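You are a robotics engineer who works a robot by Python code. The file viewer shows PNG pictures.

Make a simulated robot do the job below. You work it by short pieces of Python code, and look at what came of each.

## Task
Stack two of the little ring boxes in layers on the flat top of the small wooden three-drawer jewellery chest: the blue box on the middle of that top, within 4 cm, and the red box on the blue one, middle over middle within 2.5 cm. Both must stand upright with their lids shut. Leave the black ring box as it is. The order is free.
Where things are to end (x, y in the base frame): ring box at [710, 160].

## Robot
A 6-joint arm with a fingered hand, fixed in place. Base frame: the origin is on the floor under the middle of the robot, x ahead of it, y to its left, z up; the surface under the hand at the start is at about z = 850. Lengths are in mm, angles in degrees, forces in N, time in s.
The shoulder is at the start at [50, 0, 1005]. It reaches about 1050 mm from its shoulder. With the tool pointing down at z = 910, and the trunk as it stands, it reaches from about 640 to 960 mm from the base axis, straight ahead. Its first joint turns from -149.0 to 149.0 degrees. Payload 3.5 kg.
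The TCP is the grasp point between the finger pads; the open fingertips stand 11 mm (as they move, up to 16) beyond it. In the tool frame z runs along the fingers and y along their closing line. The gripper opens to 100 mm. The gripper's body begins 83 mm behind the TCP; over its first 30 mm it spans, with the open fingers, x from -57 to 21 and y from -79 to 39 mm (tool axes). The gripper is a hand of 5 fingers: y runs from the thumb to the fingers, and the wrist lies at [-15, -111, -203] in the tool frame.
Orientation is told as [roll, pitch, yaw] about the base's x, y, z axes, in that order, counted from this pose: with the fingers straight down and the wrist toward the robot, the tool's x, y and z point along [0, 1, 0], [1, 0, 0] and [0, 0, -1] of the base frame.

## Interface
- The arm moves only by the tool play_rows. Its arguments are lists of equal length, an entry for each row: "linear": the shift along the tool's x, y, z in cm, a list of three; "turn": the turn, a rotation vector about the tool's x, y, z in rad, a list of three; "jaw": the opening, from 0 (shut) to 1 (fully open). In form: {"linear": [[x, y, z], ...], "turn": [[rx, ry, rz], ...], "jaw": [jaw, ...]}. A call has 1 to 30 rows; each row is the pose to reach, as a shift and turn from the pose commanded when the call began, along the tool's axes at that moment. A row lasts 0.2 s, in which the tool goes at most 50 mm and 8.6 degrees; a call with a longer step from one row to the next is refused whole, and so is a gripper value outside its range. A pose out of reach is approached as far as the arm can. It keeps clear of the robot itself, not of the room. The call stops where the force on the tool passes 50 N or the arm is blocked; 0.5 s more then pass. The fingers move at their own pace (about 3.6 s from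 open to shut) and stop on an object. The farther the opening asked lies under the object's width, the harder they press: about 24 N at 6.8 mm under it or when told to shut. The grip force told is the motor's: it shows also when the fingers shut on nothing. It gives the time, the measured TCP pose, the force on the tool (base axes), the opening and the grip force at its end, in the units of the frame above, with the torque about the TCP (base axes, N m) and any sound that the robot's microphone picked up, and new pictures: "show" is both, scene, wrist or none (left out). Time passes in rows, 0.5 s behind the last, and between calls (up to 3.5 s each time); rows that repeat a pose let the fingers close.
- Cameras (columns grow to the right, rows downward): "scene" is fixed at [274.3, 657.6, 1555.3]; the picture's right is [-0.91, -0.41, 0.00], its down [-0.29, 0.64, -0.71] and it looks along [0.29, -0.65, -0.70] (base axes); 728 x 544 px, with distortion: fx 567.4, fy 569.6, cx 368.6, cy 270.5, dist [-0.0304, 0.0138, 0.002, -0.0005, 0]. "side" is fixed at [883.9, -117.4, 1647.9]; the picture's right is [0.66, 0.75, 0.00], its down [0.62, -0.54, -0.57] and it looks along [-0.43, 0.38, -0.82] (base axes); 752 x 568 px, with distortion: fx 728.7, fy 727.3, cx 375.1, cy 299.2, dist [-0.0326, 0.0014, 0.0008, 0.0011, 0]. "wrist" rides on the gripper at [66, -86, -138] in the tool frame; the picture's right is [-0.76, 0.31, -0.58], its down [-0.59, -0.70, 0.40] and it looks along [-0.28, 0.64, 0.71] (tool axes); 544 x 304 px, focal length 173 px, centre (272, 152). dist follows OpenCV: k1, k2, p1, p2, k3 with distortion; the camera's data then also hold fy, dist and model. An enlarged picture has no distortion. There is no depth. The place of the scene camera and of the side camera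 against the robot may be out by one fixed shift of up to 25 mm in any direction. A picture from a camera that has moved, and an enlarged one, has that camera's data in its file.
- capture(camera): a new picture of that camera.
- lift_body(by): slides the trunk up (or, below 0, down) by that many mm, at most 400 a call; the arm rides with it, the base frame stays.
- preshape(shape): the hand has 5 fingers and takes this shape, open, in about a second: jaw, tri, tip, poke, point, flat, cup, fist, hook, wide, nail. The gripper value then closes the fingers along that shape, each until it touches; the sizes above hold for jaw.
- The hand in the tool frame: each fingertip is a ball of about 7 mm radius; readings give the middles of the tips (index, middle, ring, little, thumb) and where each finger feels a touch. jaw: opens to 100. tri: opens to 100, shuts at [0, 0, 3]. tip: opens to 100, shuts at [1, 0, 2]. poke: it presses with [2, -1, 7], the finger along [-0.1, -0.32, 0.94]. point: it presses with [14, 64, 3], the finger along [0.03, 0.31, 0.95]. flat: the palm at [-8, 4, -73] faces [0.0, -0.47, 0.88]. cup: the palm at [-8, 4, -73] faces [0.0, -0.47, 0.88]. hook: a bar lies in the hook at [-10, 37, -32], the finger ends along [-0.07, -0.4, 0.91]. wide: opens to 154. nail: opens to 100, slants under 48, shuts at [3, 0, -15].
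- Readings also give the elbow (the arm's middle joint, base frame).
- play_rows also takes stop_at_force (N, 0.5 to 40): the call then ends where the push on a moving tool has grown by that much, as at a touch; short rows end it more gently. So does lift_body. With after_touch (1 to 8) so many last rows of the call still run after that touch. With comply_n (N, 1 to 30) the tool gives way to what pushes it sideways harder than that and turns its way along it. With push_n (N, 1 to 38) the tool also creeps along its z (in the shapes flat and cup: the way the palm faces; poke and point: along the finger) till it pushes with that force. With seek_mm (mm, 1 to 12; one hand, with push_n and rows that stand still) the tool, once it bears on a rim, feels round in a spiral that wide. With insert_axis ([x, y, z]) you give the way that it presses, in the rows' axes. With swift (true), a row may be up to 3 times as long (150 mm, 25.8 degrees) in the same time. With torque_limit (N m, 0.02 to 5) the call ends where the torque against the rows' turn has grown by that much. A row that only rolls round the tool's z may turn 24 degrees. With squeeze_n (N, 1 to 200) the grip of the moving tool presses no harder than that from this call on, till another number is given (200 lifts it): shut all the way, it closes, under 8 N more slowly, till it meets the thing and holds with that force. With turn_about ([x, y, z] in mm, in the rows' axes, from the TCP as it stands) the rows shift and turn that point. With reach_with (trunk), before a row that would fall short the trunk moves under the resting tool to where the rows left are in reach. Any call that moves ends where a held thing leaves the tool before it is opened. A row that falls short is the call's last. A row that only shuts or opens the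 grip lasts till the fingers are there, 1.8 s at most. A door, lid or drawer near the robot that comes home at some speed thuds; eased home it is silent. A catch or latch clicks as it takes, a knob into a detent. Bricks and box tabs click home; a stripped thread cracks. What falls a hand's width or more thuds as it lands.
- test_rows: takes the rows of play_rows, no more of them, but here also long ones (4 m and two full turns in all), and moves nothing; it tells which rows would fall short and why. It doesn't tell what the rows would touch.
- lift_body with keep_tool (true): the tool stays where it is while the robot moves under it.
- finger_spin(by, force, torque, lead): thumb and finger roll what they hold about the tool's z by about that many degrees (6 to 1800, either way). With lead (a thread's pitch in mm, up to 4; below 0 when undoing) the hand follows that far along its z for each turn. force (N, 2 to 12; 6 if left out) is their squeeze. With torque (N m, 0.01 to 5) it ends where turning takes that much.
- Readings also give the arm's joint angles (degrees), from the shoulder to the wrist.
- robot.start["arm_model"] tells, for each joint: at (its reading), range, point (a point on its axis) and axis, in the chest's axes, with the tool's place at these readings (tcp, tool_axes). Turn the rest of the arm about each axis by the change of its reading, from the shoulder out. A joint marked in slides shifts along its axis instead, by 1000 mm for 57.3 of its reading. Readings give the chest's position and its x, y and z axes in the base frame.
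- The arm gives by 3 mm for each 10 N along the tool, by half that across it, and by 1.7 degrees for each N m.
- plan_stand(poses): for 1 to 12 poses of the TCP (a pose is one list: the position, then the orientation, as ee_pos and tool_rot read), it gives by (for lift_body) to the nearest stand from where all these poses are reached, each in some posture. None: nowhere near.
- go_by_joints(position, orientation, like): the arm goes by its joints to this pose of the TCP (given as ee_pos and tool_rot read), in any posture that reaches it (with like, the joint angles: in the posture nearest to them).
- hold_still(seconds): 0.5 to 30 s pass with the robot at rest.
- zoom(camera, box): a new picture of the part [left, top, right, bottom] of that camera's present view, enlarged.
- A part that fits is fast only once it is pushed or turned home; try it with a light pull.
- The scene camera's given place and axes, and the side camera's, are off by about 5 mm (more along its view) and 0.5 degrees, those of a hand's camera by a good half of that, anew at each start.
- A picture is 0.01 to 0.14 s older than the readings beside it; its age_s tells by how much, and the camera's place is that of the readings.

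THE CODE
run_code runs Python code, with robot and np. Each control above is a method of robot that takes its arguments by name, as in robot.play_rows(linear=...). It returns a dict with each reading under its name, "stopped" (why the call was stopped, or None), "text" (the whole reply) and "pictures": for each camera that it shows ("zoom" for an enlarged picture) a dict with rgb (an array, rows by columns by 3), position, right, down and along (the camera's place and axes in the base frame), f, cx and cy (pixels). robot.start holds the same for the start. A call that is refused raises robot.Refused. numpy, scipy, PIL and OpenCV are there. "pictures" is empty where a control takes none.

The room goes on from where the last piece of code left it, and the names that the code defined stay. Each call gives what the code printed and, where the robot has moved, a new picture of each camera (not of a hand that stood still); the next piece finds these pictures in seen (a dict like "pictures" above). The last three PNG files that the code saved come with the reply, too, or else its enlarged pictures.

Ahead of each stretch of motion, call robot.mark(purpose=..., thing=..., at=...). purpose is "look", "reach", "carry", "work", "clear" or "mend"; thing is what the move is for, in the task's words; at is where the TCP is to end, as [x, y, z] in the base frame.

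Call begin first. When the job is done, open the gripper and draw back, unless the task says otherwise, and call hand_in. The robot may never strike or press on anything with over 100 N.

Request:
begin()

```text
The code runs in /workdir/runs/start0.
time: 0.0
ee_pos: [557.2, 158.7, 1208.4]
tool_rot: [-0.1, 0.2, -0.1]
force: [0.0, -0.5, 0.1]
wrist_torque: [-0.01, -0.01, 0.0]
opening: 99.6
gripper_force: 0.1
shape: jaw
fingertips: [[6.1, 55.1, 0.2], [-10.9, 57.1, 3.8], [-28.1, 57.5, -0.6], [-42.9, 53.6, -20.4], [0.4, -56.9, 2.9]]
joint angles: [-19.8, 134.1, 0.0, 6.0, -11.9, -98.6, 14.2]
elbow: [378.3, 118.6, 1343.6]
trunk travel left (down, up): [-500.0, 210.0]
chest position: [1.2, 1.5, 1003.9]
chest axes: [[1.0, 0.0, -0.0004], [0.0, 1.0, -0.001], [0.0004, 0.001, 1.0]]
at 0 s; pictures: scene, wrist, side
```

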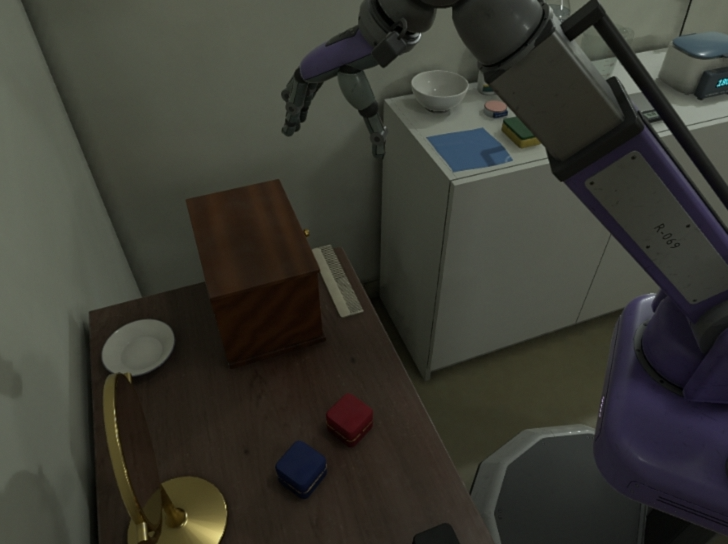

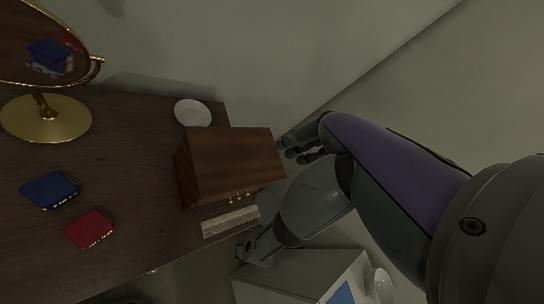

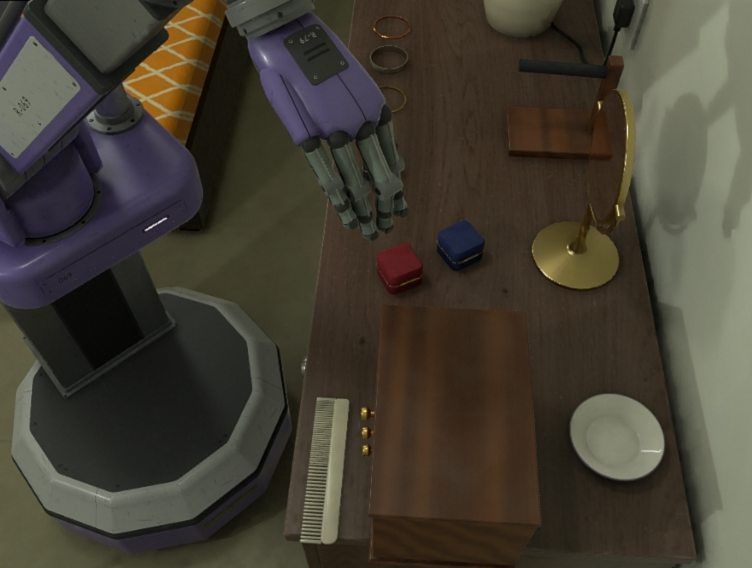

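```python
from PIL import Image
import cv2
print(robot.start.keys())
for k,v in robot.start['pictures'].items():
    print(k,{a:b for a,b in v.items() if a!='rgb'})
print(robot.start['arm_model'])
z1=robot.zoom(camera='scene',box=[260,380,390,510])
z2=robot.zoom(camera='side',box=[365,195,495,325])
z3=robot.zoom(camera='scene',box=[160,160,380,380])
for z in (z1,z2,z3):
    print({a:(b if a!='rgb' else b.shape) for a,b in z['pictures']['zoom'].items()})
```

```text
dict_keys(['stopped', 'text', 'time', 'ee_pos', 'tool_rot', 'force', 'wrist_torque', 'opening', 'gripper_force', 'shape', 'fingertips', 'joint angles', 'elbow', 'trunk travel left (down, up)', 'chest position', 'chest axes', 'pictures', 'arm_model'])
scene {'position': array([ 274.3,  657.6, 1555.3]), 'right': array([-0.9122, -0.4097,  0.    ]), 'down': array([-0.2884,  0.6422, -0.7102]), 'along': array([ 0.291 , -0.6479, -0.704 ]), 'f': 567.4, 'cx': 368.6, 'cy': 270.5, 'fy': 569.6, 'dist': array([-0.0304,  0.0138,  0.002 , -0.0005,  0.    ]), 'model': 'radial', 'age_s': 0.084}
wrist {'position': array([ 470.5,  224.8, 1345.9]), 'right': array([ 0.3079, -0.7559,  0.5777]), 'down': array([-0.7022, -0.5903, -0.3981]), 'along': array([ 0.6419, -0.2831, -0.7126]), 'f': 173.2, 'cx': 272.0, 'cy': 152.0, 'age_s': 0.022}
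side {'position': array([ 883.9, -117.4, 1647.9]), 'right': array([0.6595, 0.7517, 0.    ]), 'down': array([ 0.6181, -0.5423, -0.569 ]), 'along': array([-0.4277,  0.3753, -0.8223]), 'f': 728.7, 'cx': 375.1, 'cy': 299.2, 'fy': 727.3, 'dist': array([-0.0326,  0.0014,  0.0008,  0.0011,  0.    ]), 'model': 'radial', 'age_s': 0.074}
{'at': [-19.79, 134.12, 0.0, 6.01, -11.88, -98.6, 14.23], 'range': [[-147.0, 147.0], [38.0, 138.0], [0.0, 0.0], [0.0, 19.0], [-164.0, 164.0], [-115.0, 115.0], [-172.0, 172.0]], 'point': [[49.6, -0.9, -129.7], [49.6, -1.0, 0.3], [292.7, 86.2, 251.1], [377.0, 116.5, 338.2], [377.0, 116.5, 338.2], [444.5, 140.7, 407.9], [483.7, 140.8, 356.0]], 'axis': [[0.0004, 0.001, -1.0], [0.3386, -0.9409, -0.0008], [0.0, 0.0, 0.0], [0.6752, 0.2424, 0.6967], [0.6752, 0.2424, 0.6967], [0.1964, -0.9695, 0.1469], [0.6021, 0.001, -0.7984]], 'slides': [False, False, False, True, False, False, False], 'tcp': [555.8, 156.0, 205.0], 'tool_axes': [[-0.0001, 1.0, 0.0011], [1.0, 0.0001, 0.0004], [0.0004, 0.0011, -1.0]]}
{'position': array([ 274.3,  657.6, 1555.3]), 'right': array([-0.9122, -0.4097,  0.    ]), 'down': array([-0.2884,  0.6422, -0.7102]), 'along': array([ 0.291 , -0.6479, -0.704 ]), 'f': 2365.0, 'cx': 546.2, 'cy': -454.7, 'age_s': 0.084, 'rgb': (543, 728, 3)}
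{'position': array([ 883.9, -117.4, 1647.9]), 'right': array([0.6595, 0.7517, 0.    ]), 'down': array([ 0.6181, -0.5423, -0.569 ]), 'along': array([-0.4277,  0.3753, -0.8223]), 'f': 3168.3, 'cx': 136.9, 'cy': 454.8, 'age_s': 0.074, 'rgb': (567, 752, 3)}
{'position': array([ 274.3,  657.6, 1555.3]), 'right': array([-0.9122, -0.4097,  0.    ]), 'down': array([-0.2884,  0.6422, -0.7102]), 'along': array([ 0.291 , -0.6479, -0.704 ]), 'f': 1398.8, 'cx': 608.3, 'cy': 273.2, 'age_s': 0.084, 'rgb': (543, 728, 3)}
at 0 s; pictures: 002_zoom.png, 003_zoom.png, 004_zoom.png
```

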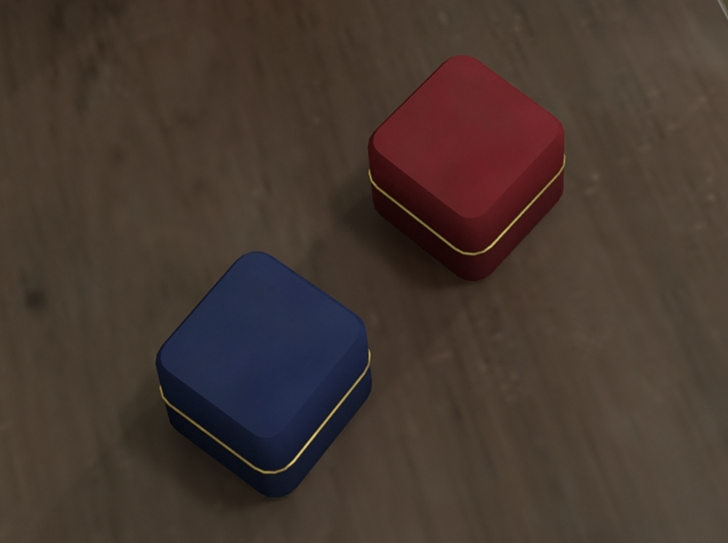

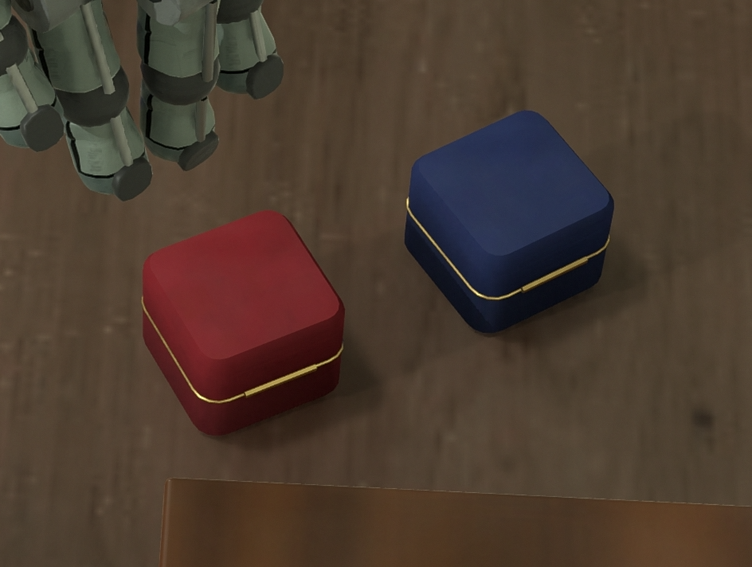

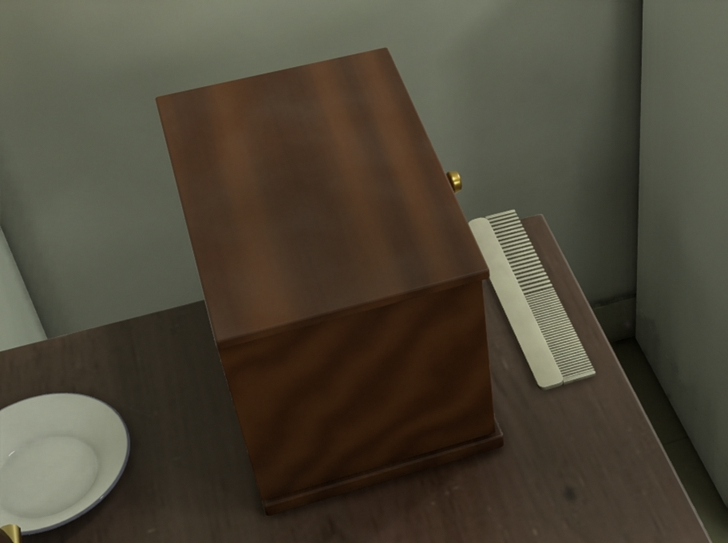

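```python
Z1=z1['pictures']['zoom'];Z2=z2['pictures']['zoom'];Z3=z3['pictures']['zoom']
z4=robot.zoom(camera='side',box=[320,290,600,568]);Z4=z4['pictures']['zoom']
z5=robot.zoom(camera='wrist',box=[10,160,130,260]);Z5=z5['pictures']['zoom']
z6=robot.zoom(camera='wrist',box=[160,110,300,220]);Z6=z6['pictures']['zoom']
def ray(P,u,v):
    fy=P.get('fy',P['f'])
    if 'dist' in P:
        K=np.array([[P['f'],0,P['cx']],[0,fy,P['cy']],[0,0,1.]])
        x,y=cv2.undistortPoints(np.array([[[u,v]]],float),K,np.array(P['dist']))[0,0]
    else:
        x=(u-P['cx'])/P['f'];y=(v-P['cy'])/fy
    d=np.array(P['along'])+x*np.array(P['right'])+y*np.array(P['down'])
    return np.array(P['position'],float),d/np.linalg.norm(d)
def proj(P,X):
    d=np.array(X,float)-P['position']
    x=d@P['right']/(d@P['along']);y=d@P['down']/(d@P['along'])
    if 'dist' in P:
        k1,k2,p1,p2,k3=P['dist'];r2=x*x+y*y;c=1+k1*r2+k2*r2**2+k3*r2**3
        x,y=x*c+2*p1*x*y+p2*(r2+2*x*x),y*c+p1*(r2+2*y*y)+2*p2*x*y
    return np.array([P['cx']+P['f']*x,P['cy']+P.get('fy',P['f'])*y]).T
def tri(*obs):
    A=np.zeros((3,3));b=np.zeros(3);rs=[ray(*o) for o in obs]
    for o,d in rs:
        M=np.eye(3)-np.outer(d,d);A+=M;b+=M@o
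    X=np.linalg.solve(A,b)
    return X.round(1),[round(float(np.linalg.norm(np.cross(X-o,d))),1) for o,d in rs]
def onz(P,u,v,z):
    o,d=ray(P,u,v);return (o+d*(z-o[2])/d[2]).round(1)
print('red',tri((Z1,466,135),(Z2,243,284)))
print('blue',tri((Z1,262,343),(Z2,512,182)))
for z in (Z4,Z5,Z6): print({a:(b if a!='rgb' else b.shape) for a,b in z.items()})
```

```text
red (array([463. , 296.8, 886.4]), [1.5, 1.5])
blue (array([488.3, 386.2, 886.8]), [1.1, 1.1])
{'position': array([ 883.9, -117.4, 1647.9]), 'right': array([0.6595, 0.7517, 0.    ]), 'down': array([ 0.6181, -0.5423, -0.569 ]), 'along': array([-0.4277,  0.3753, -0.8223]), 'f': 1474.8, 'cx': 203.1, 'cy': 18.8, 'age_s': 0.074, 'rgb': (567, 752, 3)}
{'position': array([ 470.5,  224.8, 1345.9]), 'right': array([ 0.3079, -0.7559,  0.5777]), 'down': array([-0.7022, -0.5903, -0.3981]), 'along': array([ 0.6419, -0.2831, -0.7126]), 'f': 526.6, 'cx': 826.9, 'cy': -24.3, 'age_s': 0.022, 'rgb': (304, 544, 3)}
{'position': array([ 470.5,  224.8, 1345.9]), 'right': array([ 0.3079, -0.7559,  0.5777]), 'down': array([-0.7022, -0.5903, -0.3981]), 'along': array([ 0.6419, -0.2831, -0.7126]), 'f': 478.7, 'cx': 388.1, 'cy': 116.1, 'age_s': 0.022, 'rgb': (304, 544, 3)}
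at 0 s; pictures: 005_zoom.png, 006_zoom.png, 007_zoom.png
```

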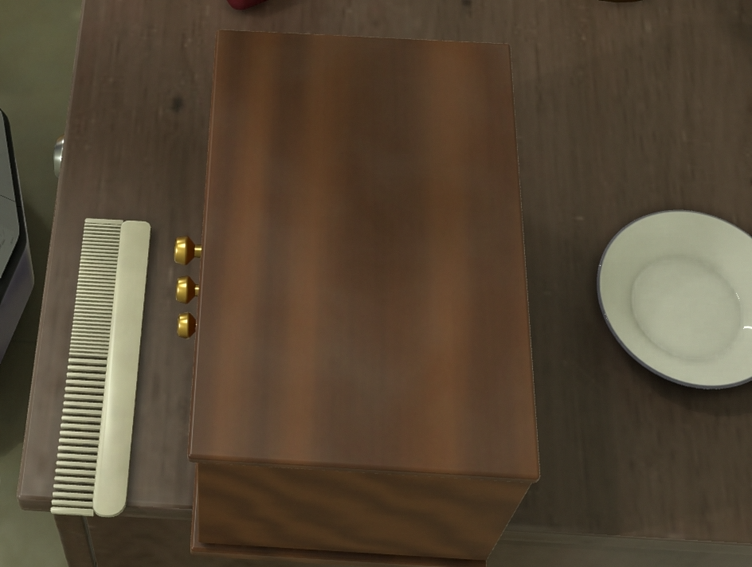

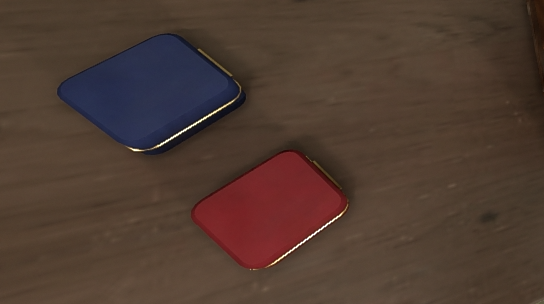

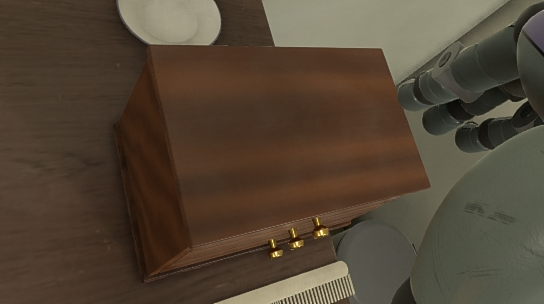

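```python
pts={'A':((488,271),(219,31),(191,247)),'B':((218,341),(510,44),(149,45)),'C':((156,97),(539,477),(381,48)),'D':((387,48),(190,457),(430,187))}
XX={}
for k,(a,b,c) in pts.items():
    X,e=tri((Z3,*a),(Z4,*b));XX[k]=X
    print(k,X,e,'wrist',proj(Z6,X).round(1),c,onz(Z6,*c,X[2]))
print(np.mean(list(XX.values()),0))
for n,a,b,c in (('red',(466,135),(243,284),(268,209)),('blue',(262,343),(512,182),(146,90))):
    X,e=tri((Z1,*a),(Z2,*b));print(n,X,proj(Z5,X).round(1),c,onz(Z5,*c,X[2]))
X,e=tri((Z3,570,493),(Z4,177,104));print('knot',X,e,proj(Z5,X),onz(Z5,488,217,X[2]))
X,e=tri((Z1,35,298),(Z2,702,418));print('knot2',X,e)
zz1=robot.zoom(camera='scene',box=[260,50,410,170]);ZH1=zz1['pictures']['zoom']
zz2=robot.zoom(camera='side',box=[295,130,435,250]);ZH2=zz2['pictures']['zoom']
from scipy.spatial.transform import Rotation as Rot
R0=np.array([[0,1,0],[1,0,0],[0,0,-1.]]).T
def Rof(rpy): return Rot.from_euler('xyz',rpy,degrees=True).as_matrix()@R0
def rpyof(R): return Rot.from_matrix(R@R0.T).as_euler('xyz',degrees=True)
S=robot.start
tips=np.array(S['ee_pos'])+np.array(S['fingertips'])@Rof(S['tool_rot']).T
for n,P in (('h1',ZH1),('h2',ZH2)):
    im=P['rgb'].copy()
    for t in tips:
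        u,v=proj(P,t);r=7*P['f']/((t-P['position'])@P['along'])
        cv2.circle(im,(int(u),int(v)),int(r),(255,255,0),1)
    Image.fromarray(im).save(n+'.png')
```

```text
A [ 562.5  177.3 1006.1] [1.2, 1.2] wrist [187.2 266.3] (191, 247) [ 574.1  182.  1006.1]
B [ 668.5  284.8 1007.5] [0.1, 0.1] wrist [142.9  61.9] (149, 45) [ 683.3  290.2 1007.5]
C [ 829.3  125.3 1006.9] [0.3, 0.3] wrist [378.4  60.3] (381, 48) [ 846.6  128.9 1006.9]
D [ 722.7   17.4 1005.9] [0.7, 0.7] wrist [427.4 199.5] (430, 187) [ 736.9   18.9 1005.9]
[ 695.75  151.2  1006.6 ]
red [463.  296.8 886.4] [265.5 229.5] (268, 209) [471.7 303.6 886.4]
blue [488.3 386.2 886.8] [140.5 110.5] (146, 90) [497.6 392.9 886.8]
knot [507.8 192.4 848.6] [1.4, 1.4] [485.36418765 235.14471891] [518.4 198.5 848.6]
knot2 [574.2 387.8 849.8] [1.0, 1.0]
at 0 s; pictures: h1.png, h2.png
```

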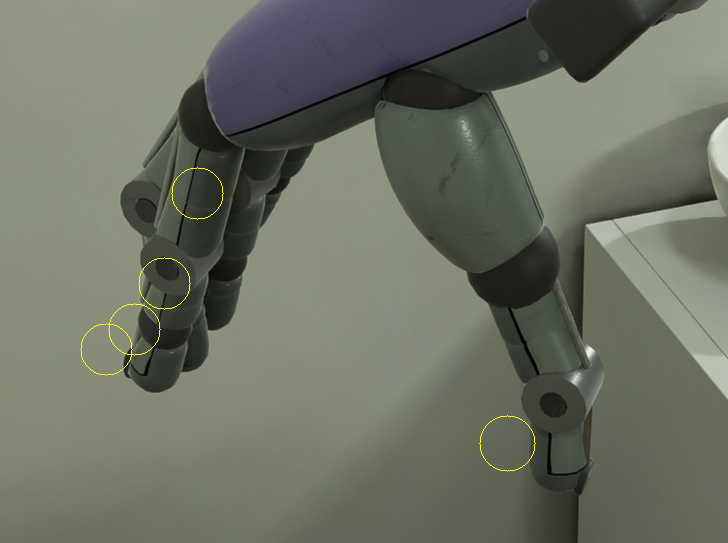

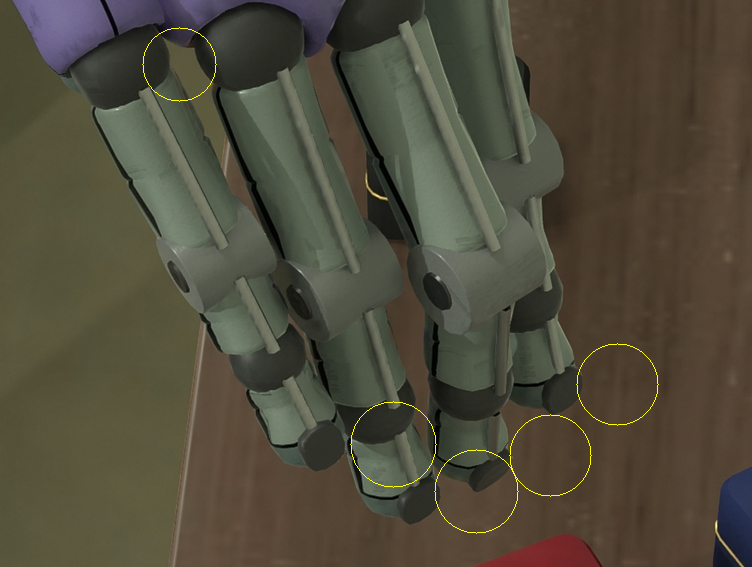

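```python
obsT=[(0,(155,367),(540,375)),(1,(185,348),(468,447)),(2,(215,305),(388,480))]
for i,a,b in obsT:
    X,e=tri((ZH1,*a),(ZH2,*b));print(i,X,e,(tips[i]-X).round(1))
from scipy.optimize import least_squares
def adj(P,dt,dr):
    Q=dict(P);Rm=Rot.from_rotvec(np.radians(dr)).as_matrix()
    Q['position']=P['position']+dt
    for k in('right','down','along'):Q[k]=Rm@P[k]
    return Q
feat=[[(0,Z3,a),(1,Z4,b),(2,Z6,c)] for a,b,c in pts.values()]
feat+=[[(0,Z1,(466,135)),(1,Z2,(243,284)),(2,Z5,(268,209))],[(0,Z1,(262,343)),(1,Z2,(512,182)),(2,Z5,(146,90))],
       [(0,Z3,(570,493)),(1,Z4,(177,104)),(2,Z5,(488,217))],[(0,Z1,(35,298)),(1,Z2,(702,418))]]
known=[(0,ZH1,(155,367),tips[0]),(0,ZH1,(185,348),tips[1]),(0,ZH1,(215,305),tips[2]),(0,ZH1,(558,465),tips[4]),
       (1,ZH2,(540,375),tips[0]),(1,ZH2,(468,447),tips[1]),(1,ZH2,(388,480),tips[2]),(1,ZH2,(303,432),tips[3])]
def cams(p):
    s=p[:3]
    return [(s+p[3:6],p[6:9]),(s+p[9:12],p[12:15]),(p[15:18],p[18:21])]
def res(p):
    c=cams(p);X=p[21:].reshape(-1,3);r=[]
    for f,x in zip(feat,X):
        for ci,P,uv in f:r+=list((proj(adj(P,*c[ci]),x)-uv)/2.0)
    for ci,P,uv,x in known:r+=list((proj(adj(P,*c[ci]),x)-uv)/5.0)
    r+=list(p[:3]/15)+list(p[3:6]/3)+list(p[6:9]/.35)+list(p[9:12]/3)+list(p[12:15]/.35)+list(p[15:18]/2)+list(p[18:21]/.3)
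    return np.array(r)
p0=np.r_[np.zeros(21),np.concatenate([tri(*[(P,*uv) for _,P,uv in f])[0] for f in feat])]
sol=least_squares(res,p0);CC=cams(sol.x)
print(sol.cost,[(a.round(1),b.round(2)) for a,b in CC]);XF=sol.x[21:].reshape(-1,3);print(XF.round(1),XF[:4].mean(0))
```

```text
0 [ 600.   159.8 1203.4] [1.1, 1.1] [12.3  4.9  4.6]
1 [ 601.4  142.1 1199.2] [1.2, 1.2] [12.9  5.6  5.2]
2 [ 600.9  124.9 1203.3] [1.6, 1.6] [13.8  5.6  5.5]
5.335625473304871 [(array([9.8, 7.8, 4.8]), array([-0.2 , -0.05,  0.06])), (array([11.5,  8.6,  0.8]), array([-0.03,  0.03, -0.05])), (array([ 1.4,  0.3, -1. ]), array([-0.02, -0.19,  0.04]))]
[[ 575.   183.  1011.4]
 [ 681.3  289.9 1012.6]
 [ 841.   131.2 1013.7]
 [ 734.7   23.9 1012.8]
 [ 475.1  302.6  891. ]
 [ 500.5  391.7  890.7]
 [ 520.3  198.4  854.3]
 [ 586.4  393.3  854.1]] [ 707.9910175   156.99637223 1012.59778644]
at 0 s; pictures: none, as the robot has not moved
```

```python
def top(P,c,z,half=50,sc=5):
    n=2*half*sc;g=(np.arange(n)-n/2)/sc
    # image right = +x, up = +y
    xx,yy=np.meshgrid(c[0]+g,c[1]-g)
    uv=proj(P,np.c_[xx.ravel(),yy.ravel(),np.full(n*n,z)]).reshape(n,n,2).astype(np.float32)
    im=cv2.remap(P['rgb'],uv[...,0],uv[...,1],cv2.INTER_CUBIC)
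    im=np.clip((im/255.)**0.7*290,0,255).astype(np.uint8)
    for k in range(0,n,10*sc):
        for j in range(0,n,10*sc): cv2.circle(im,(k,j),1,(0,255,0),-1)
    cv2.circle(im,(n//2,n//2),4,(255,255,0),1)
    return im
A1=adj(Z1,*CC[0]);A2=adj(Z2,*CC[1]);A5=adj(Z5,*CC[2])
rows=[np.hstack([top(P,XF[i],XF[i][2]) for P in (A1,A2,A5)]) for i in (4,5)]
Image.fromarray(np.vstack(rows)).save('top.png')
```

```text
at 0 s; pictures: top.png
```

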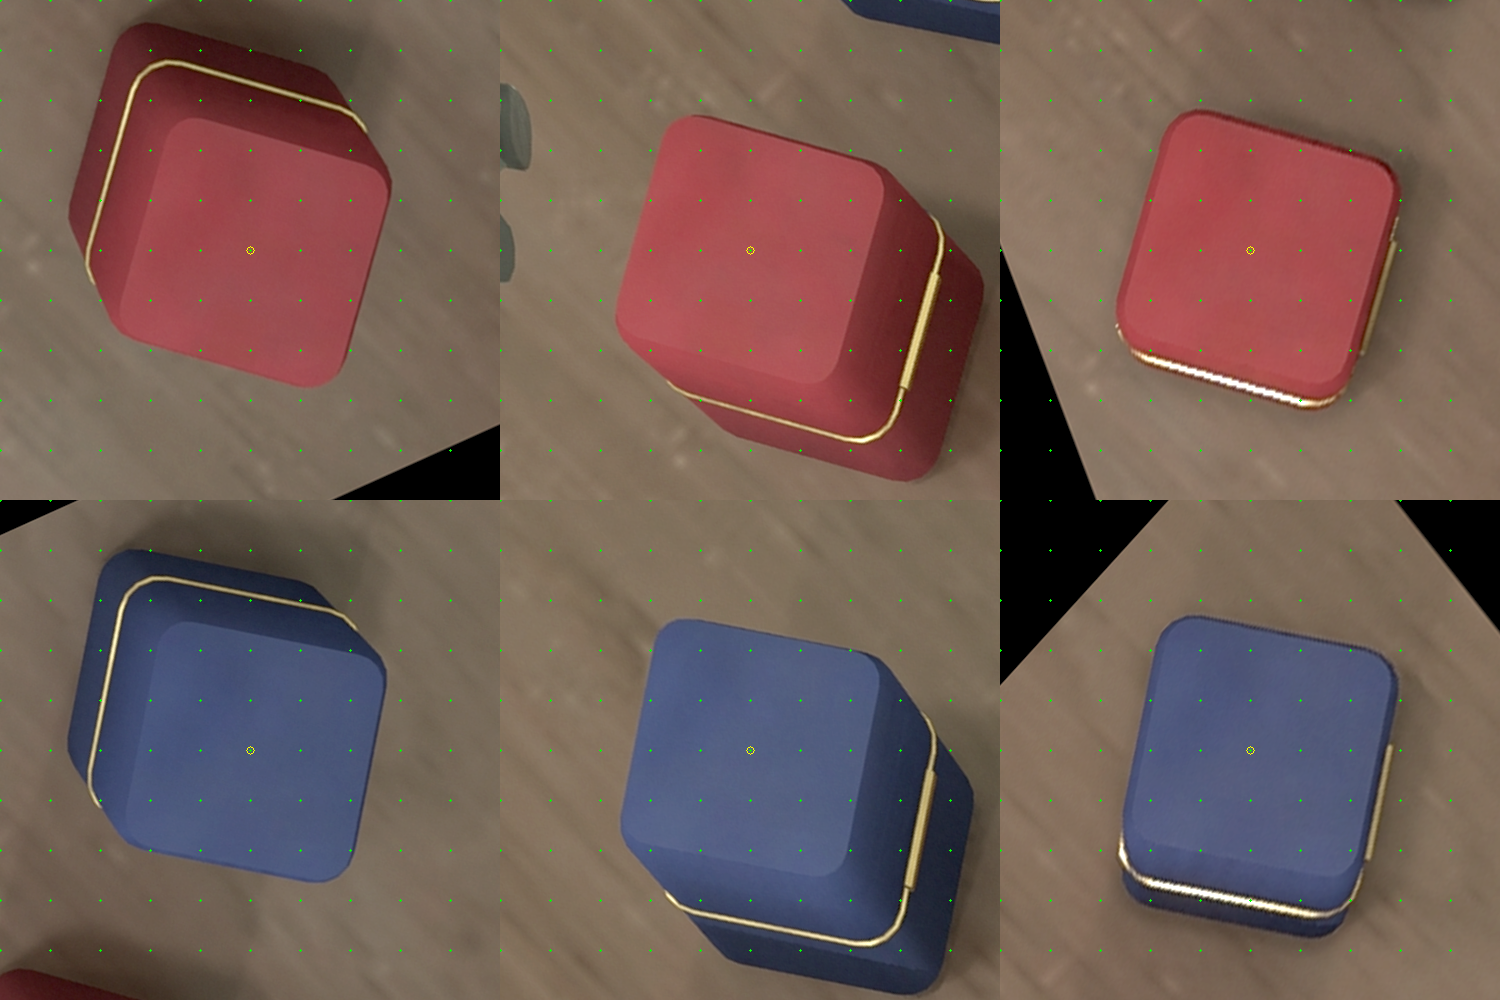

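```python
SC=adj(S['pictures']['scene'],*CC[0]);SD=adj(S['pictures']['side'],*CC[1]);WR=adj(S['pictures']['wrist'],*CC[2])
print('mirror base',tri((SC,177,516),(SD,575,252)))
print('mirror pivot',tri((SC,128,377),(SD,620,212),(WR,100,60)), tri((SD,620,212),(WR,100,60)))
print('black',onz(SC,435,540,890))
B=np.array([500.5,391.7]);Rd=np.array([475.1,302.6]);T=np.array([709,158.5])
poses=[[*B,868,0,0,-11],[*B,1060,0,0,-11],[*Rd,868,0,0,-15.5],[*Rd,1100,0,0,-15.5],[*T,1028,0,0,-11],[*T,1150,0,0,-11]]
print(robot.plan_stand(poses=[list(map(float,p)) for p in poses])['text'])
poses2=poses[:4]+[[*T,1028,0,0,-45],[*T,1150,0,0,-45]]
print(robot.plan_stand(poses=[list(map(float,p)) for p in poses2])['text'])
AM=S['arm_model']
def fk(q,dz=0):
    p=np.array(AM['tcp'],float);R=np.array(AM['tool_axes']).T
    for i in range(6,-1,-1):
        d=q[i]-AM['at'][i];a=np.array(AM['axis'][i]);o=np.array(AM['point'][i])
        if AM['slides'][i]:p=p+a*d*1000/57.3
        elif a.any():
            M=Rot.from_rotvec(a*np.radians(d)).as_matrix();p=o+M@(p-o);R=M@R
    return p+np.array(S['chest position'])+[0,0,dz],R
def ik(pose,dz,q0=None):
    q0=np.array(AM['at']) if q0 is None else q0
    def f(q):
        p,R=fk(q,dz);return np.r_[p-pose[:3],200*Rot.from_matrix(R@Rof(pose[3:]).T).as_rotvec(),q[2]]
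    return least_squares(f,q0).x
for dz in (-130,-160):
    for p in poses+poses2[4:]+[[*T,1028,0,0,45]]:print(dz,np.round(p),ik(np.array(p),dz).round(1))
```

```text
mirror base (array([610.7, 504.9, 867.8]), [0.4, 0.4])
mirror pivot (array([ 671.6,  445.6, 1044.2]), [0.4, 1.3, 1.3]) (array([ 671.7,  444.9, 1045.1]), [1.3, 1.3])
black [315.1 410.9 890. ]
by: None
by: None
-130 [500. 392. 868.   0.   0. -11.] [-49.7 110.6  -0.    4.4 -31.7 -90.3  54.7]
-130 [ 500.  392. 1060.    0.    0.  -11.] [ -49.7  126.6    0.     9.8  -32.7 -103.9   46.1]
-130 [475. 303. 868.   0.   0. -16.] [-45.4 113.7  -0.    0.4 -31.8 -93.1  53.2]
-130 [ 475.  303. 1100.    0.    0.  -16.] [ -45.4  133.8   -0.     7.9  -34.1 -110.    42.1]
-130 [ 709.  158. 1028.    0.    0.  -11.] [-16.8 122.   -0.   11.  -16.3 -88.4  23.3]
-130 [ 709.  158. 1150.    0.    0.  -11.] [-16.8 130.    0.   15.2 -16.4 -96.1  21. ]
-130 [ 709.  158. 1028.    0.    0.  -45.] [ -21.7  120.2    0.    13.1  -34.3 -101.3   54. ]
-130 [ 709.  158. 1150.    0.    0.  -45.] [ -21.7  128.     0.    17.   -35.5 -107.7   49.4]
-130 [ 709.  158. 1028.    0.    0.   45.] [ -6.7 120.9  -0.   12.2  21.9 -90.4 -32.1]
-160 [500. 392. 868.   0.   0. -11.] [-49.7 113.4  -0.    5.1 -31.7 -92.7  53.2]
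-160 [ 500.  392. 1060.    0.    0.  -11.] [ -49.7  128.7   -0.    10.8  -33.  -105.7   44.9]
-160 [475. 303. 868.   0.   0. -16.] [-45.4 116.9  -0.    1.2 -31.9 -95.8  51.5]
-160 [ 475.  303. 1100.    0.    0.  -16.] [ -45.4  135.8    0.     9.1  -34.5 -111.6   40.9]
-160 [ 709.  158. 1028.    0.    0.  -11.] [-16.8 124.1  -0.   12.  -16.3 -90.4  22.7]
-160 [ 709.  158. 1150.    0.    0.  -11.] [-16.8 131.7   0.   16.3 -16.5 -97.7  20.5]
-160 [ 709.  158. 1028.    0.    0.  -45.] [ -21.7  122.2    0.    14.   -34.6 -103.    52.8]
-160 [ 709.  158. 1150.    0.    0.  -45.] [ -21.7  129.7   -0.    18.1  -35.8 -109.1   48.4]
-160 [ 709.  158. 1028.    0.    0.   45.] [ -6.7 123.    0.   13.1  21.9 -92.3 -31.4]
at 0 s; pictures: scene, wrist, side
```

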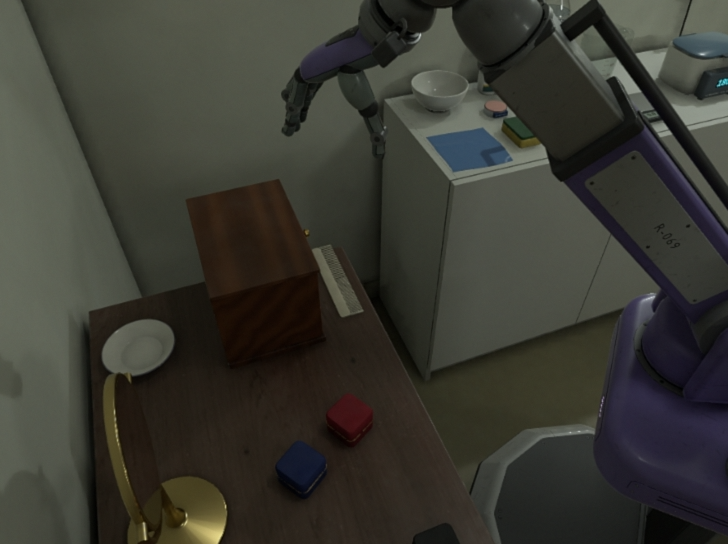

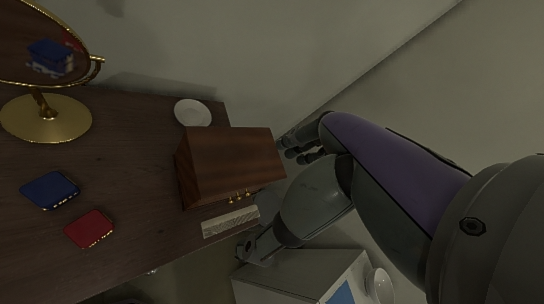

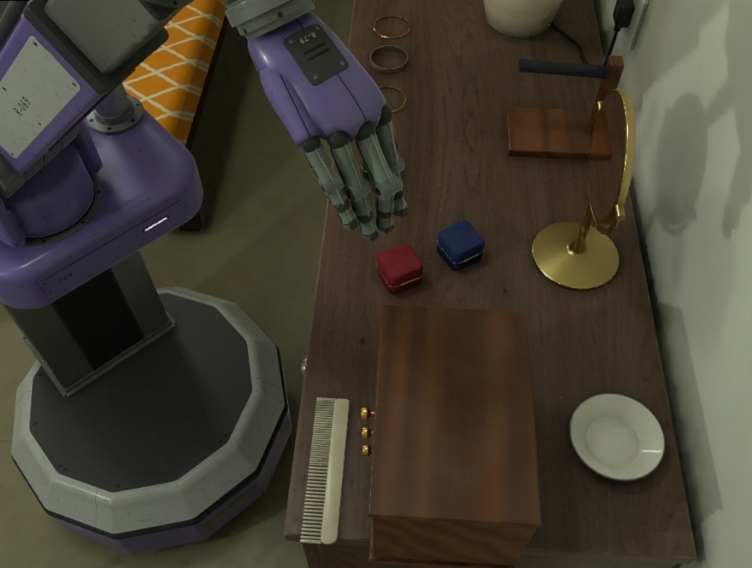

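```python
for p in poses+poses2[4:]+[[*Rd,1050,0,0,-15.5],[*T,1110,0,0,-11],[*Rd,868,0,0,74.5],[*B,868,0,0,79],[*Rd,868,0,0,-105.5]]:
    print(np.round(p),robot.plan_stand(poses=[list(map(float,p))])['text'])
cur_p=np.array(S['ee_pos'],float);cur_R=Rof(S['tool_rot'])
def mkrows(ps,Rs,jaws,p0=None,Rr=None):
    p0=cur_p if p0 is None else p0;Rr=cur_R if Rr is None else Rr
    return dict(linear=[(Rr.T@(np.array(p)-p0)/10).tolist() for p in ps],turn=[Rot.from_matrix(Rr.T@R).as_rotvec().tolist() for R in Rs],jaw=[float(j) for j in jaws])
for seq in ([[*B,1100,0,0,-11],[*B,868,0,0,-11]],[[*Rd,1100,0,0,-15.5],[*Rd,1020,0,0,-15.5],[*Rd,868,0,0,-15.5]]):
    print(robot.test_rows(**mkrows([s[:3] for s in seq],[Rof(s[3:]) for s in seq],[1]*len(seq)))['text'])
```

```text
[500. 392. 868.   0.   0. -11.] by: 0.0
[ 500.  392. 1060.    0.    0.  -11.] by: 0.0
[475. 303. 868.   0.   0. -16.] by: -200.0
[ 475.  303. 1100.    0.    0.  -16.] by: 0.0
[ 709.  158. 1028.    0.    0.  -11.] by: 0.0
[ 709.  158. 1150.    0.    0.  -11.] by: 100.0
[ 709.  158. 1028.    0.    0.  -45.] by: 0.0
[ 709.  158. 1150.    0.    0.  -45.] by: 200.0
[ 475.  303. 1050.    0.    0.  -16.] by: 0.0
[ 709.  158. 1110.    0.    0.  -11.] by: 0.0
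[475. 303. 868.   0.   0.  74.] by: -100.0
[500. 392. 868.   0.   0.  79.] by: 0.0
[ 475.  303.  868.    0.    0. -106.] by: 200.0
every row is in reach
fingertips at the last pose, as now bent (base frame): [[556.0, 386.0, 869.0], [554.0, 369.0, 865.0], [551.0, 352.0, 869.0], [544.0, 338.0, 890.0], [443.0, 402.0, 866.0]]
would fall short: row 3 (row 3: joint 3 at its end (1 is at the shoulder); short by 122.0 mm and 0.0 degrees; the last pose is in reach with the trunk moved by -150.0 mm; with reach_with the robot looks for a place from which the rows are in reach)
fingertips at the last pose, as now bent (base frame): [[530.0, 293.0, 869.0], [527.0, 276.0, 865.0], [523.0, 260.0, 869.0], [515.0, 246.0, 890.0], [419.0, 317.0, 866.0]]
at 0 s; pictures: scene, wrist, side
```

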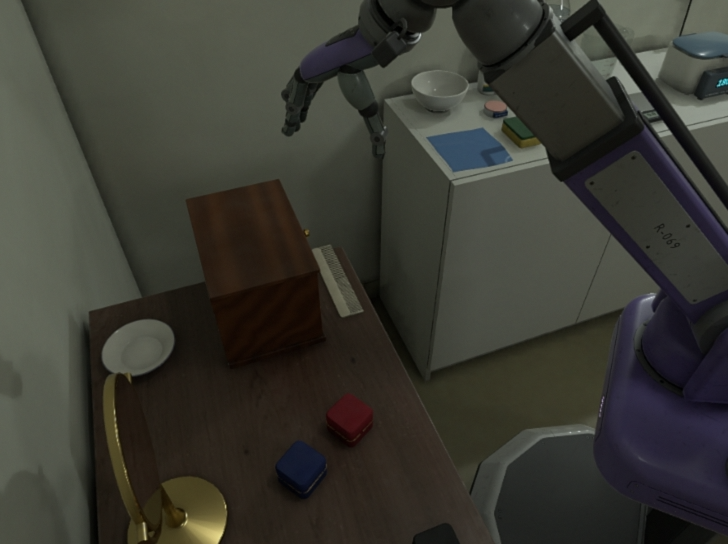

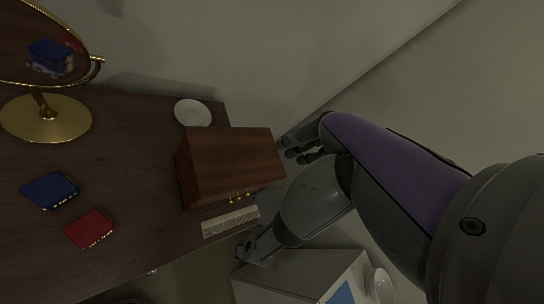

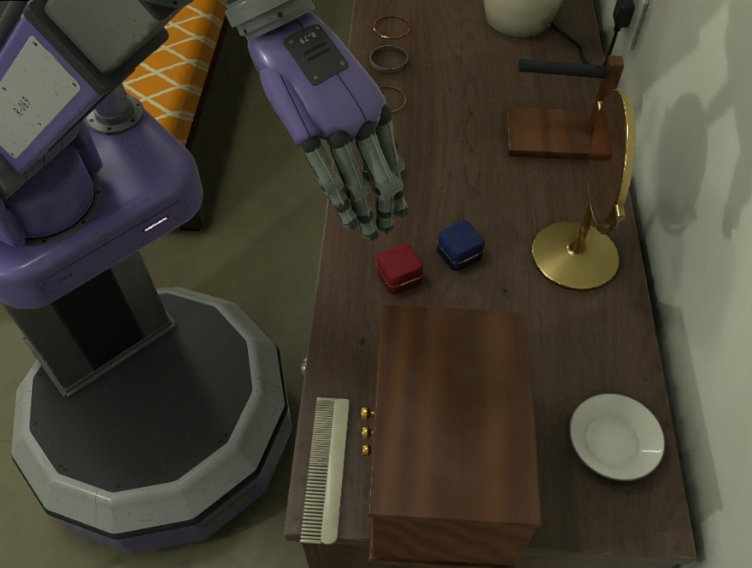

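```python
for dz in (0,150):
  for yw in (-11,):
    seq=[[*B,1000,0,0,-11],[*B,866,0,0,-11],[*B,1050,0,0,-11],[600,280,1070,0,0,-11],[*T,1060,0,0,yw],[*T,1026,0,0,yw],[*T,1100,0,0,yw],[600,230,1100,0,0,yw],[*Rd,1050,0,0,-15.5],[*Rd,866,0,0,-15.5],[*Rd,1060,0,0,-15.5],[*T,1110,0,0,yw],[*T,1066,0,0,yw],[*T,1150,0,0,yw],[620,160,1170,0,0,yw]]
    print(dz,robot.test_rows(**mkrows([np.array(s[:3])+[0,0,dz] for s in seq],[Rof(s[3:]) for s in seq],[1]*len(seq)))['text'])
```

```text
0 would fall short: row 10, 11 (row 10: joint 3 at its end (1 is at the shoulder); short by 122.0 mm and 0.0 degrees; another posture of the arm reaches the last pose; with reach_with the robot looks for a place from which the rows are in reach)
fingertips at the last pose, as now bent (base frame): [[674.0, 154.0, 1171.0], [673.0, 137.0, 1167.0], [670.0, 120.0, 1171.0], [663.0, 106.0, 1192.0], [562.0, 170.0, 1168.0]]
150 every row is in reach
fingertips at the last pose, as now bent (base frame): [[674.0, 154.0, 1321.0], [673.0, 137.0, 1317.0], [669.0, 120.0, 1321.0], [663.0, 106.0, 1342.0], [562.0, 169.0, 1318.0]]
at 0 s; pictures: scene, wrist, side
```

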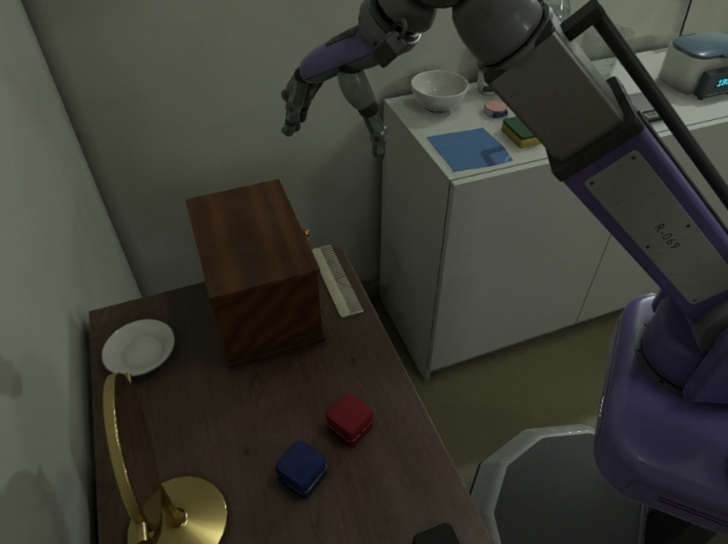

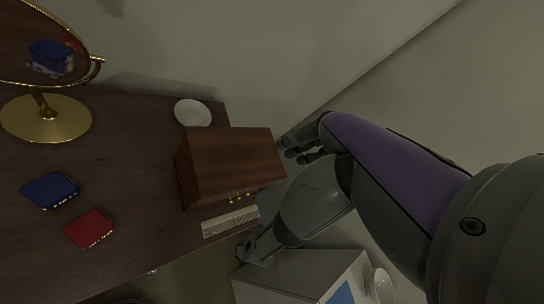

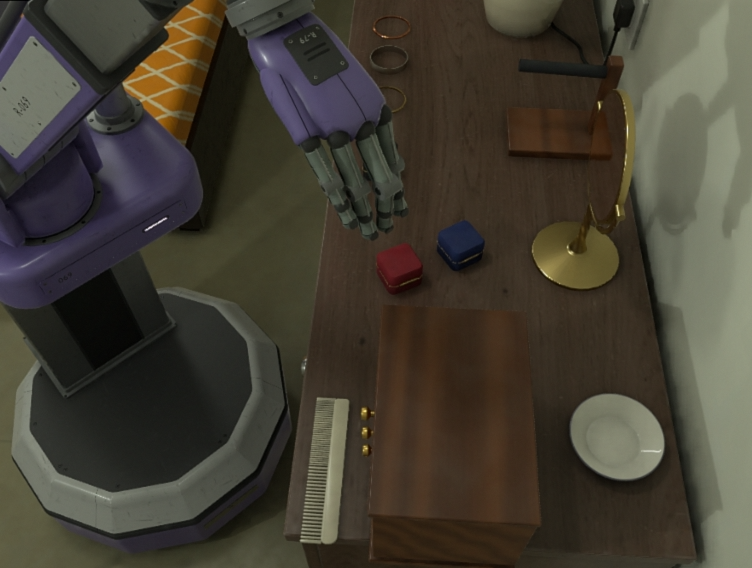

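```python
from scipy.interpolate import BSpline
def path(ctrl,n,ease=(True,True)):
    """ctrl rows: x,y,z,yaw,jaw; clamped B-spline, sampled by arc length with eased ends"""
    c=np.array(ctrl,float);k=min(2,len(c)-1)
    t=np.r_[[0]*k,np.linspace(0,1,len(c)-k+1),[1]*k]
    P=BSpline(t,c,k)(np.linspace(0,1,2000))
    s=np.r_[0,np.cumsum(np.linalg.norm(np.diff(P[:,:3],axis=0),axis=1)+1e-9)]
    u=(np.arange(n)+.5)/n;v=np.ones(n)
    if ease[0]:v=np.minimum(v,u/.25)
    if ease[1]:v=np.minimum(v,(1-u)/.3)
    ss=np.cumsum(v)/v.sum()*s[-1]
    return np.array([np.interp(ss,s,P[:,i]) for i in range(5)]).T
def rows_of(W): return mkrows(W[:,:3],[Rof([0,0,y]) for y in W[:,3]],np.clip(W[:,4],0,1))
def go(W,**kw):
    global cur_p,cur_R,last
    W=np.array(W,float)
    last=robot.play_rows(**rows_of(W),**kw)
    if last['stopped']:
        cur_p=np.array(last['ee_pos'],float);cur_R=Rof(last['tool_rot'])
    else:
        cur_p=W[-1,:3].copy();cur_R=Rof([0,0,W[-1,3]])
    print(last['text']);return last
robot.mark(purpose='reach',thing='blue ring box',at=[500.5,391.7,869])
r=robot.preshape(shape='tri');print(r['text'])
W=path([[*cur_p,0,1],[520,330,1180,-7,.88],[*B,1095,-11,.8]],10)
print(np.linalg.norm(np.diff(W[:,:3],axis=0),axis=1).round())
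go(W)
if not last['stopped']:
    r=robot.lift_body(by=-150);print(r['text']);cur_p=cur_p+[0,0,-150]
```

```text
time: 0.9
ee_pos: [557.2, 158.6, 1208.7]
tool_rot: [-0.1, 0.2, -0.1]
force: [-0.3, 0.9, 0.7]
wrist_torque: [0.02, 0.01, -0.02]
opening: 99.9
gripper_force: 0.1
shape: tri
fingertips: [[8.7, 55.4, 0.3], [-8.6, 57.2, 3.6], [-23.7, -15.3, -35.5], [-35.1, -12.3, -41.2], [0.4, -56.9, 2.9]]
joint angles: [-19.8, 134.1, 0.0, 6.0, -11.9, -98.6, 14.2]
elbow: [378.3, 118.6, 1343.6]
trunk travel left (down, up): [-500.0, 210.0]
chest position: [1.2, 1.5, 1003.9]
chest axes: [[1.0, 0.0, -0.0004], [0.0, 1.0, -0.001], [0.0004, 0.001, 1.0]]
[22. 37. 37. 37. 37. 37. 31. 19.  6.]
time: 4.0
ee_pos: [497.5, 388.4, 1096.7]
tool_rot: [0.0, -0.2, -11.1]
force: [-0.3, -0.4, -0.1]
wrist_torque: [-0.01, 0.0, -0.02]
opening: 80.1
gripper_force: 0.1
shape: tri
fingertips: [[9.1, 47.4, 3.6], [-9.2, 46.3, 4.2], [-22.8, -17.3, -41.2], [-32.6, -16.1, -49.6], [0.0, -48.1, 3.3]]
joint angles: [-49.5, 119.6, 0.0, 6.6, -32.1, -97.7, 49.9]
elbow: [330.8, 327.2, 1248.0]
joints allow a turn about the tool's z of: [30.0, -100.0]
trunk travel left (down, up): [-500.0, 210.0]
chest position: [-1.7, 1.9, 1005.1]
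chest axes: [[1.0, 0.0, -0.0002], [0.0, 1.0, -0.0016], [0.0002, 0.0016, 1.0]]
time: 6.4
ee_pos: [498.9, 389.9, 946.1]
tool_rot: [0.0, -0.2, -11.1]
force: [0.2, -0.2, 0.6]
wrist_torque: [0.01, -0.03, 0.0]
opening: 80.1
gripper_force: 0.1
shape: tri
fingertips: [[9.1, 47.4, 3.6], [-9.2, 46.3, 4.2], [-22.8, -17.3, -41.2], [-32.6, -16.1, -49.6], [0.0, -48.1, 3.3]]
joint angles: [-49.6, 119.4, 0.0, 6.6, -32.1, -97.6, 50.0]
elbow: [330.6, 331.1, 1097.8]
trunk travel left (down, up): [-350.0, 360.0]
chest position: [0.8, 1.4, 856.9]
chest axes: [[1.0, 0.0, -0.0003], [0.0, 1.0, -0.0016], [0.0003, 0.0016, 1.0]]
at 6 s; pictures: scene, wrist, side
```

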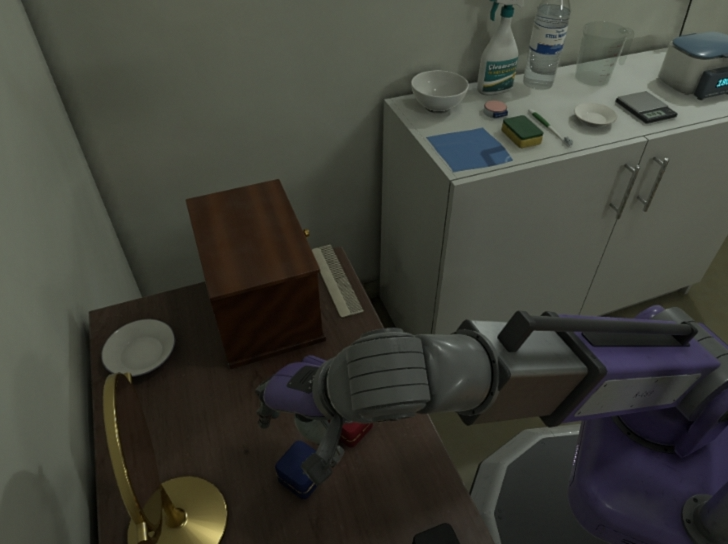

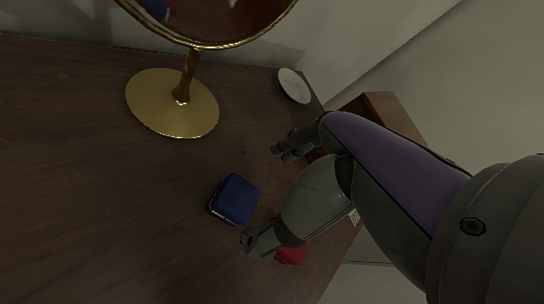

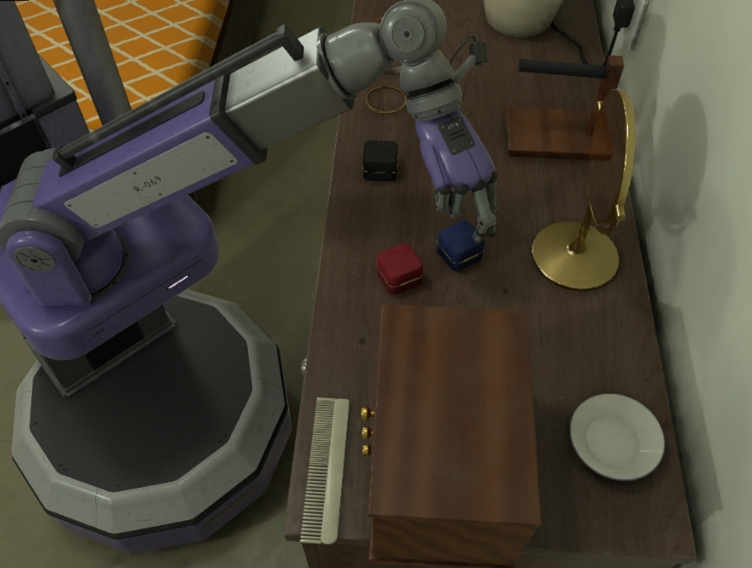

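```python
def boxlines(c,yaw,ztop,h=38,w=50,seam=17):
    def rr(w,r,z):
        p=[]
        for k,(sx,sy) in enumerate(((1,1),(-1,1),(-1,-1),(1,-1))):
            for a in np.radians(np.linspace(90*k,90*k+90,6)):p.append([sx*(w/2-r)+r*np.cos(a),sy*(w/2-r)+r*np.sin(a),0])
        return Rot.from_euler('z',yaw,degrees=True).apply(p)+[c[0],c[1],z]
    return [rr(w-4,7,ztop),rr(w+1,9,ztop-seam),rr(w,9,ztop-h)]
def draw(P,lines,tips=()):
    im=np.clip((P['rgb']/255.)**0.7*280,0,255).astype(np.uint8);im=cv2.resize(im,None,fx=2,fy=2,interpolation=cv2.INTER_CUBIC)
    for L in lines: cv2.polylines(im,[np.round(2*proj(P,L)).astype(np.int32)],True,(0,255,0),1)
    for t in tips:
        u,v=2*proj(P,t);rr=14*P['f']/((t-P['position'])@P['along']);cv2.circle(im,(int(u),int(v)),int(rr),(255,255,0),1)
    return Image.fromarray(im)
def tipsof(r): return np.array(r['ee_pos'])+np.array(r['fingertips'])@Rof(r['tool_rot']).T
W1=robot.zoom(camera='wrist',box=[180,130,320,260])['pictures']['zoom']
D1=adj(robot.zoom(camera='side',box=[410,170,530,280])['pictures']['zoom'],*CC[1])
C1=adj(robot.zoom(camera='scene',box=[240,390,370,510])['pictures']['zoom'],*CC[0])
L=boxlines(B,-11,890.7)
draw(W1,L,tipsof(r)[[0,1,4]]).save('a.png');draw(D1,L,tipsof(r)[[0,1,4]]).save('b.png');draw(C1,L,tipsof(r)[[0,1,4]]).save('c.png')
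```

```text
at 6 s; pictures: a.png, b.png, c.png
```

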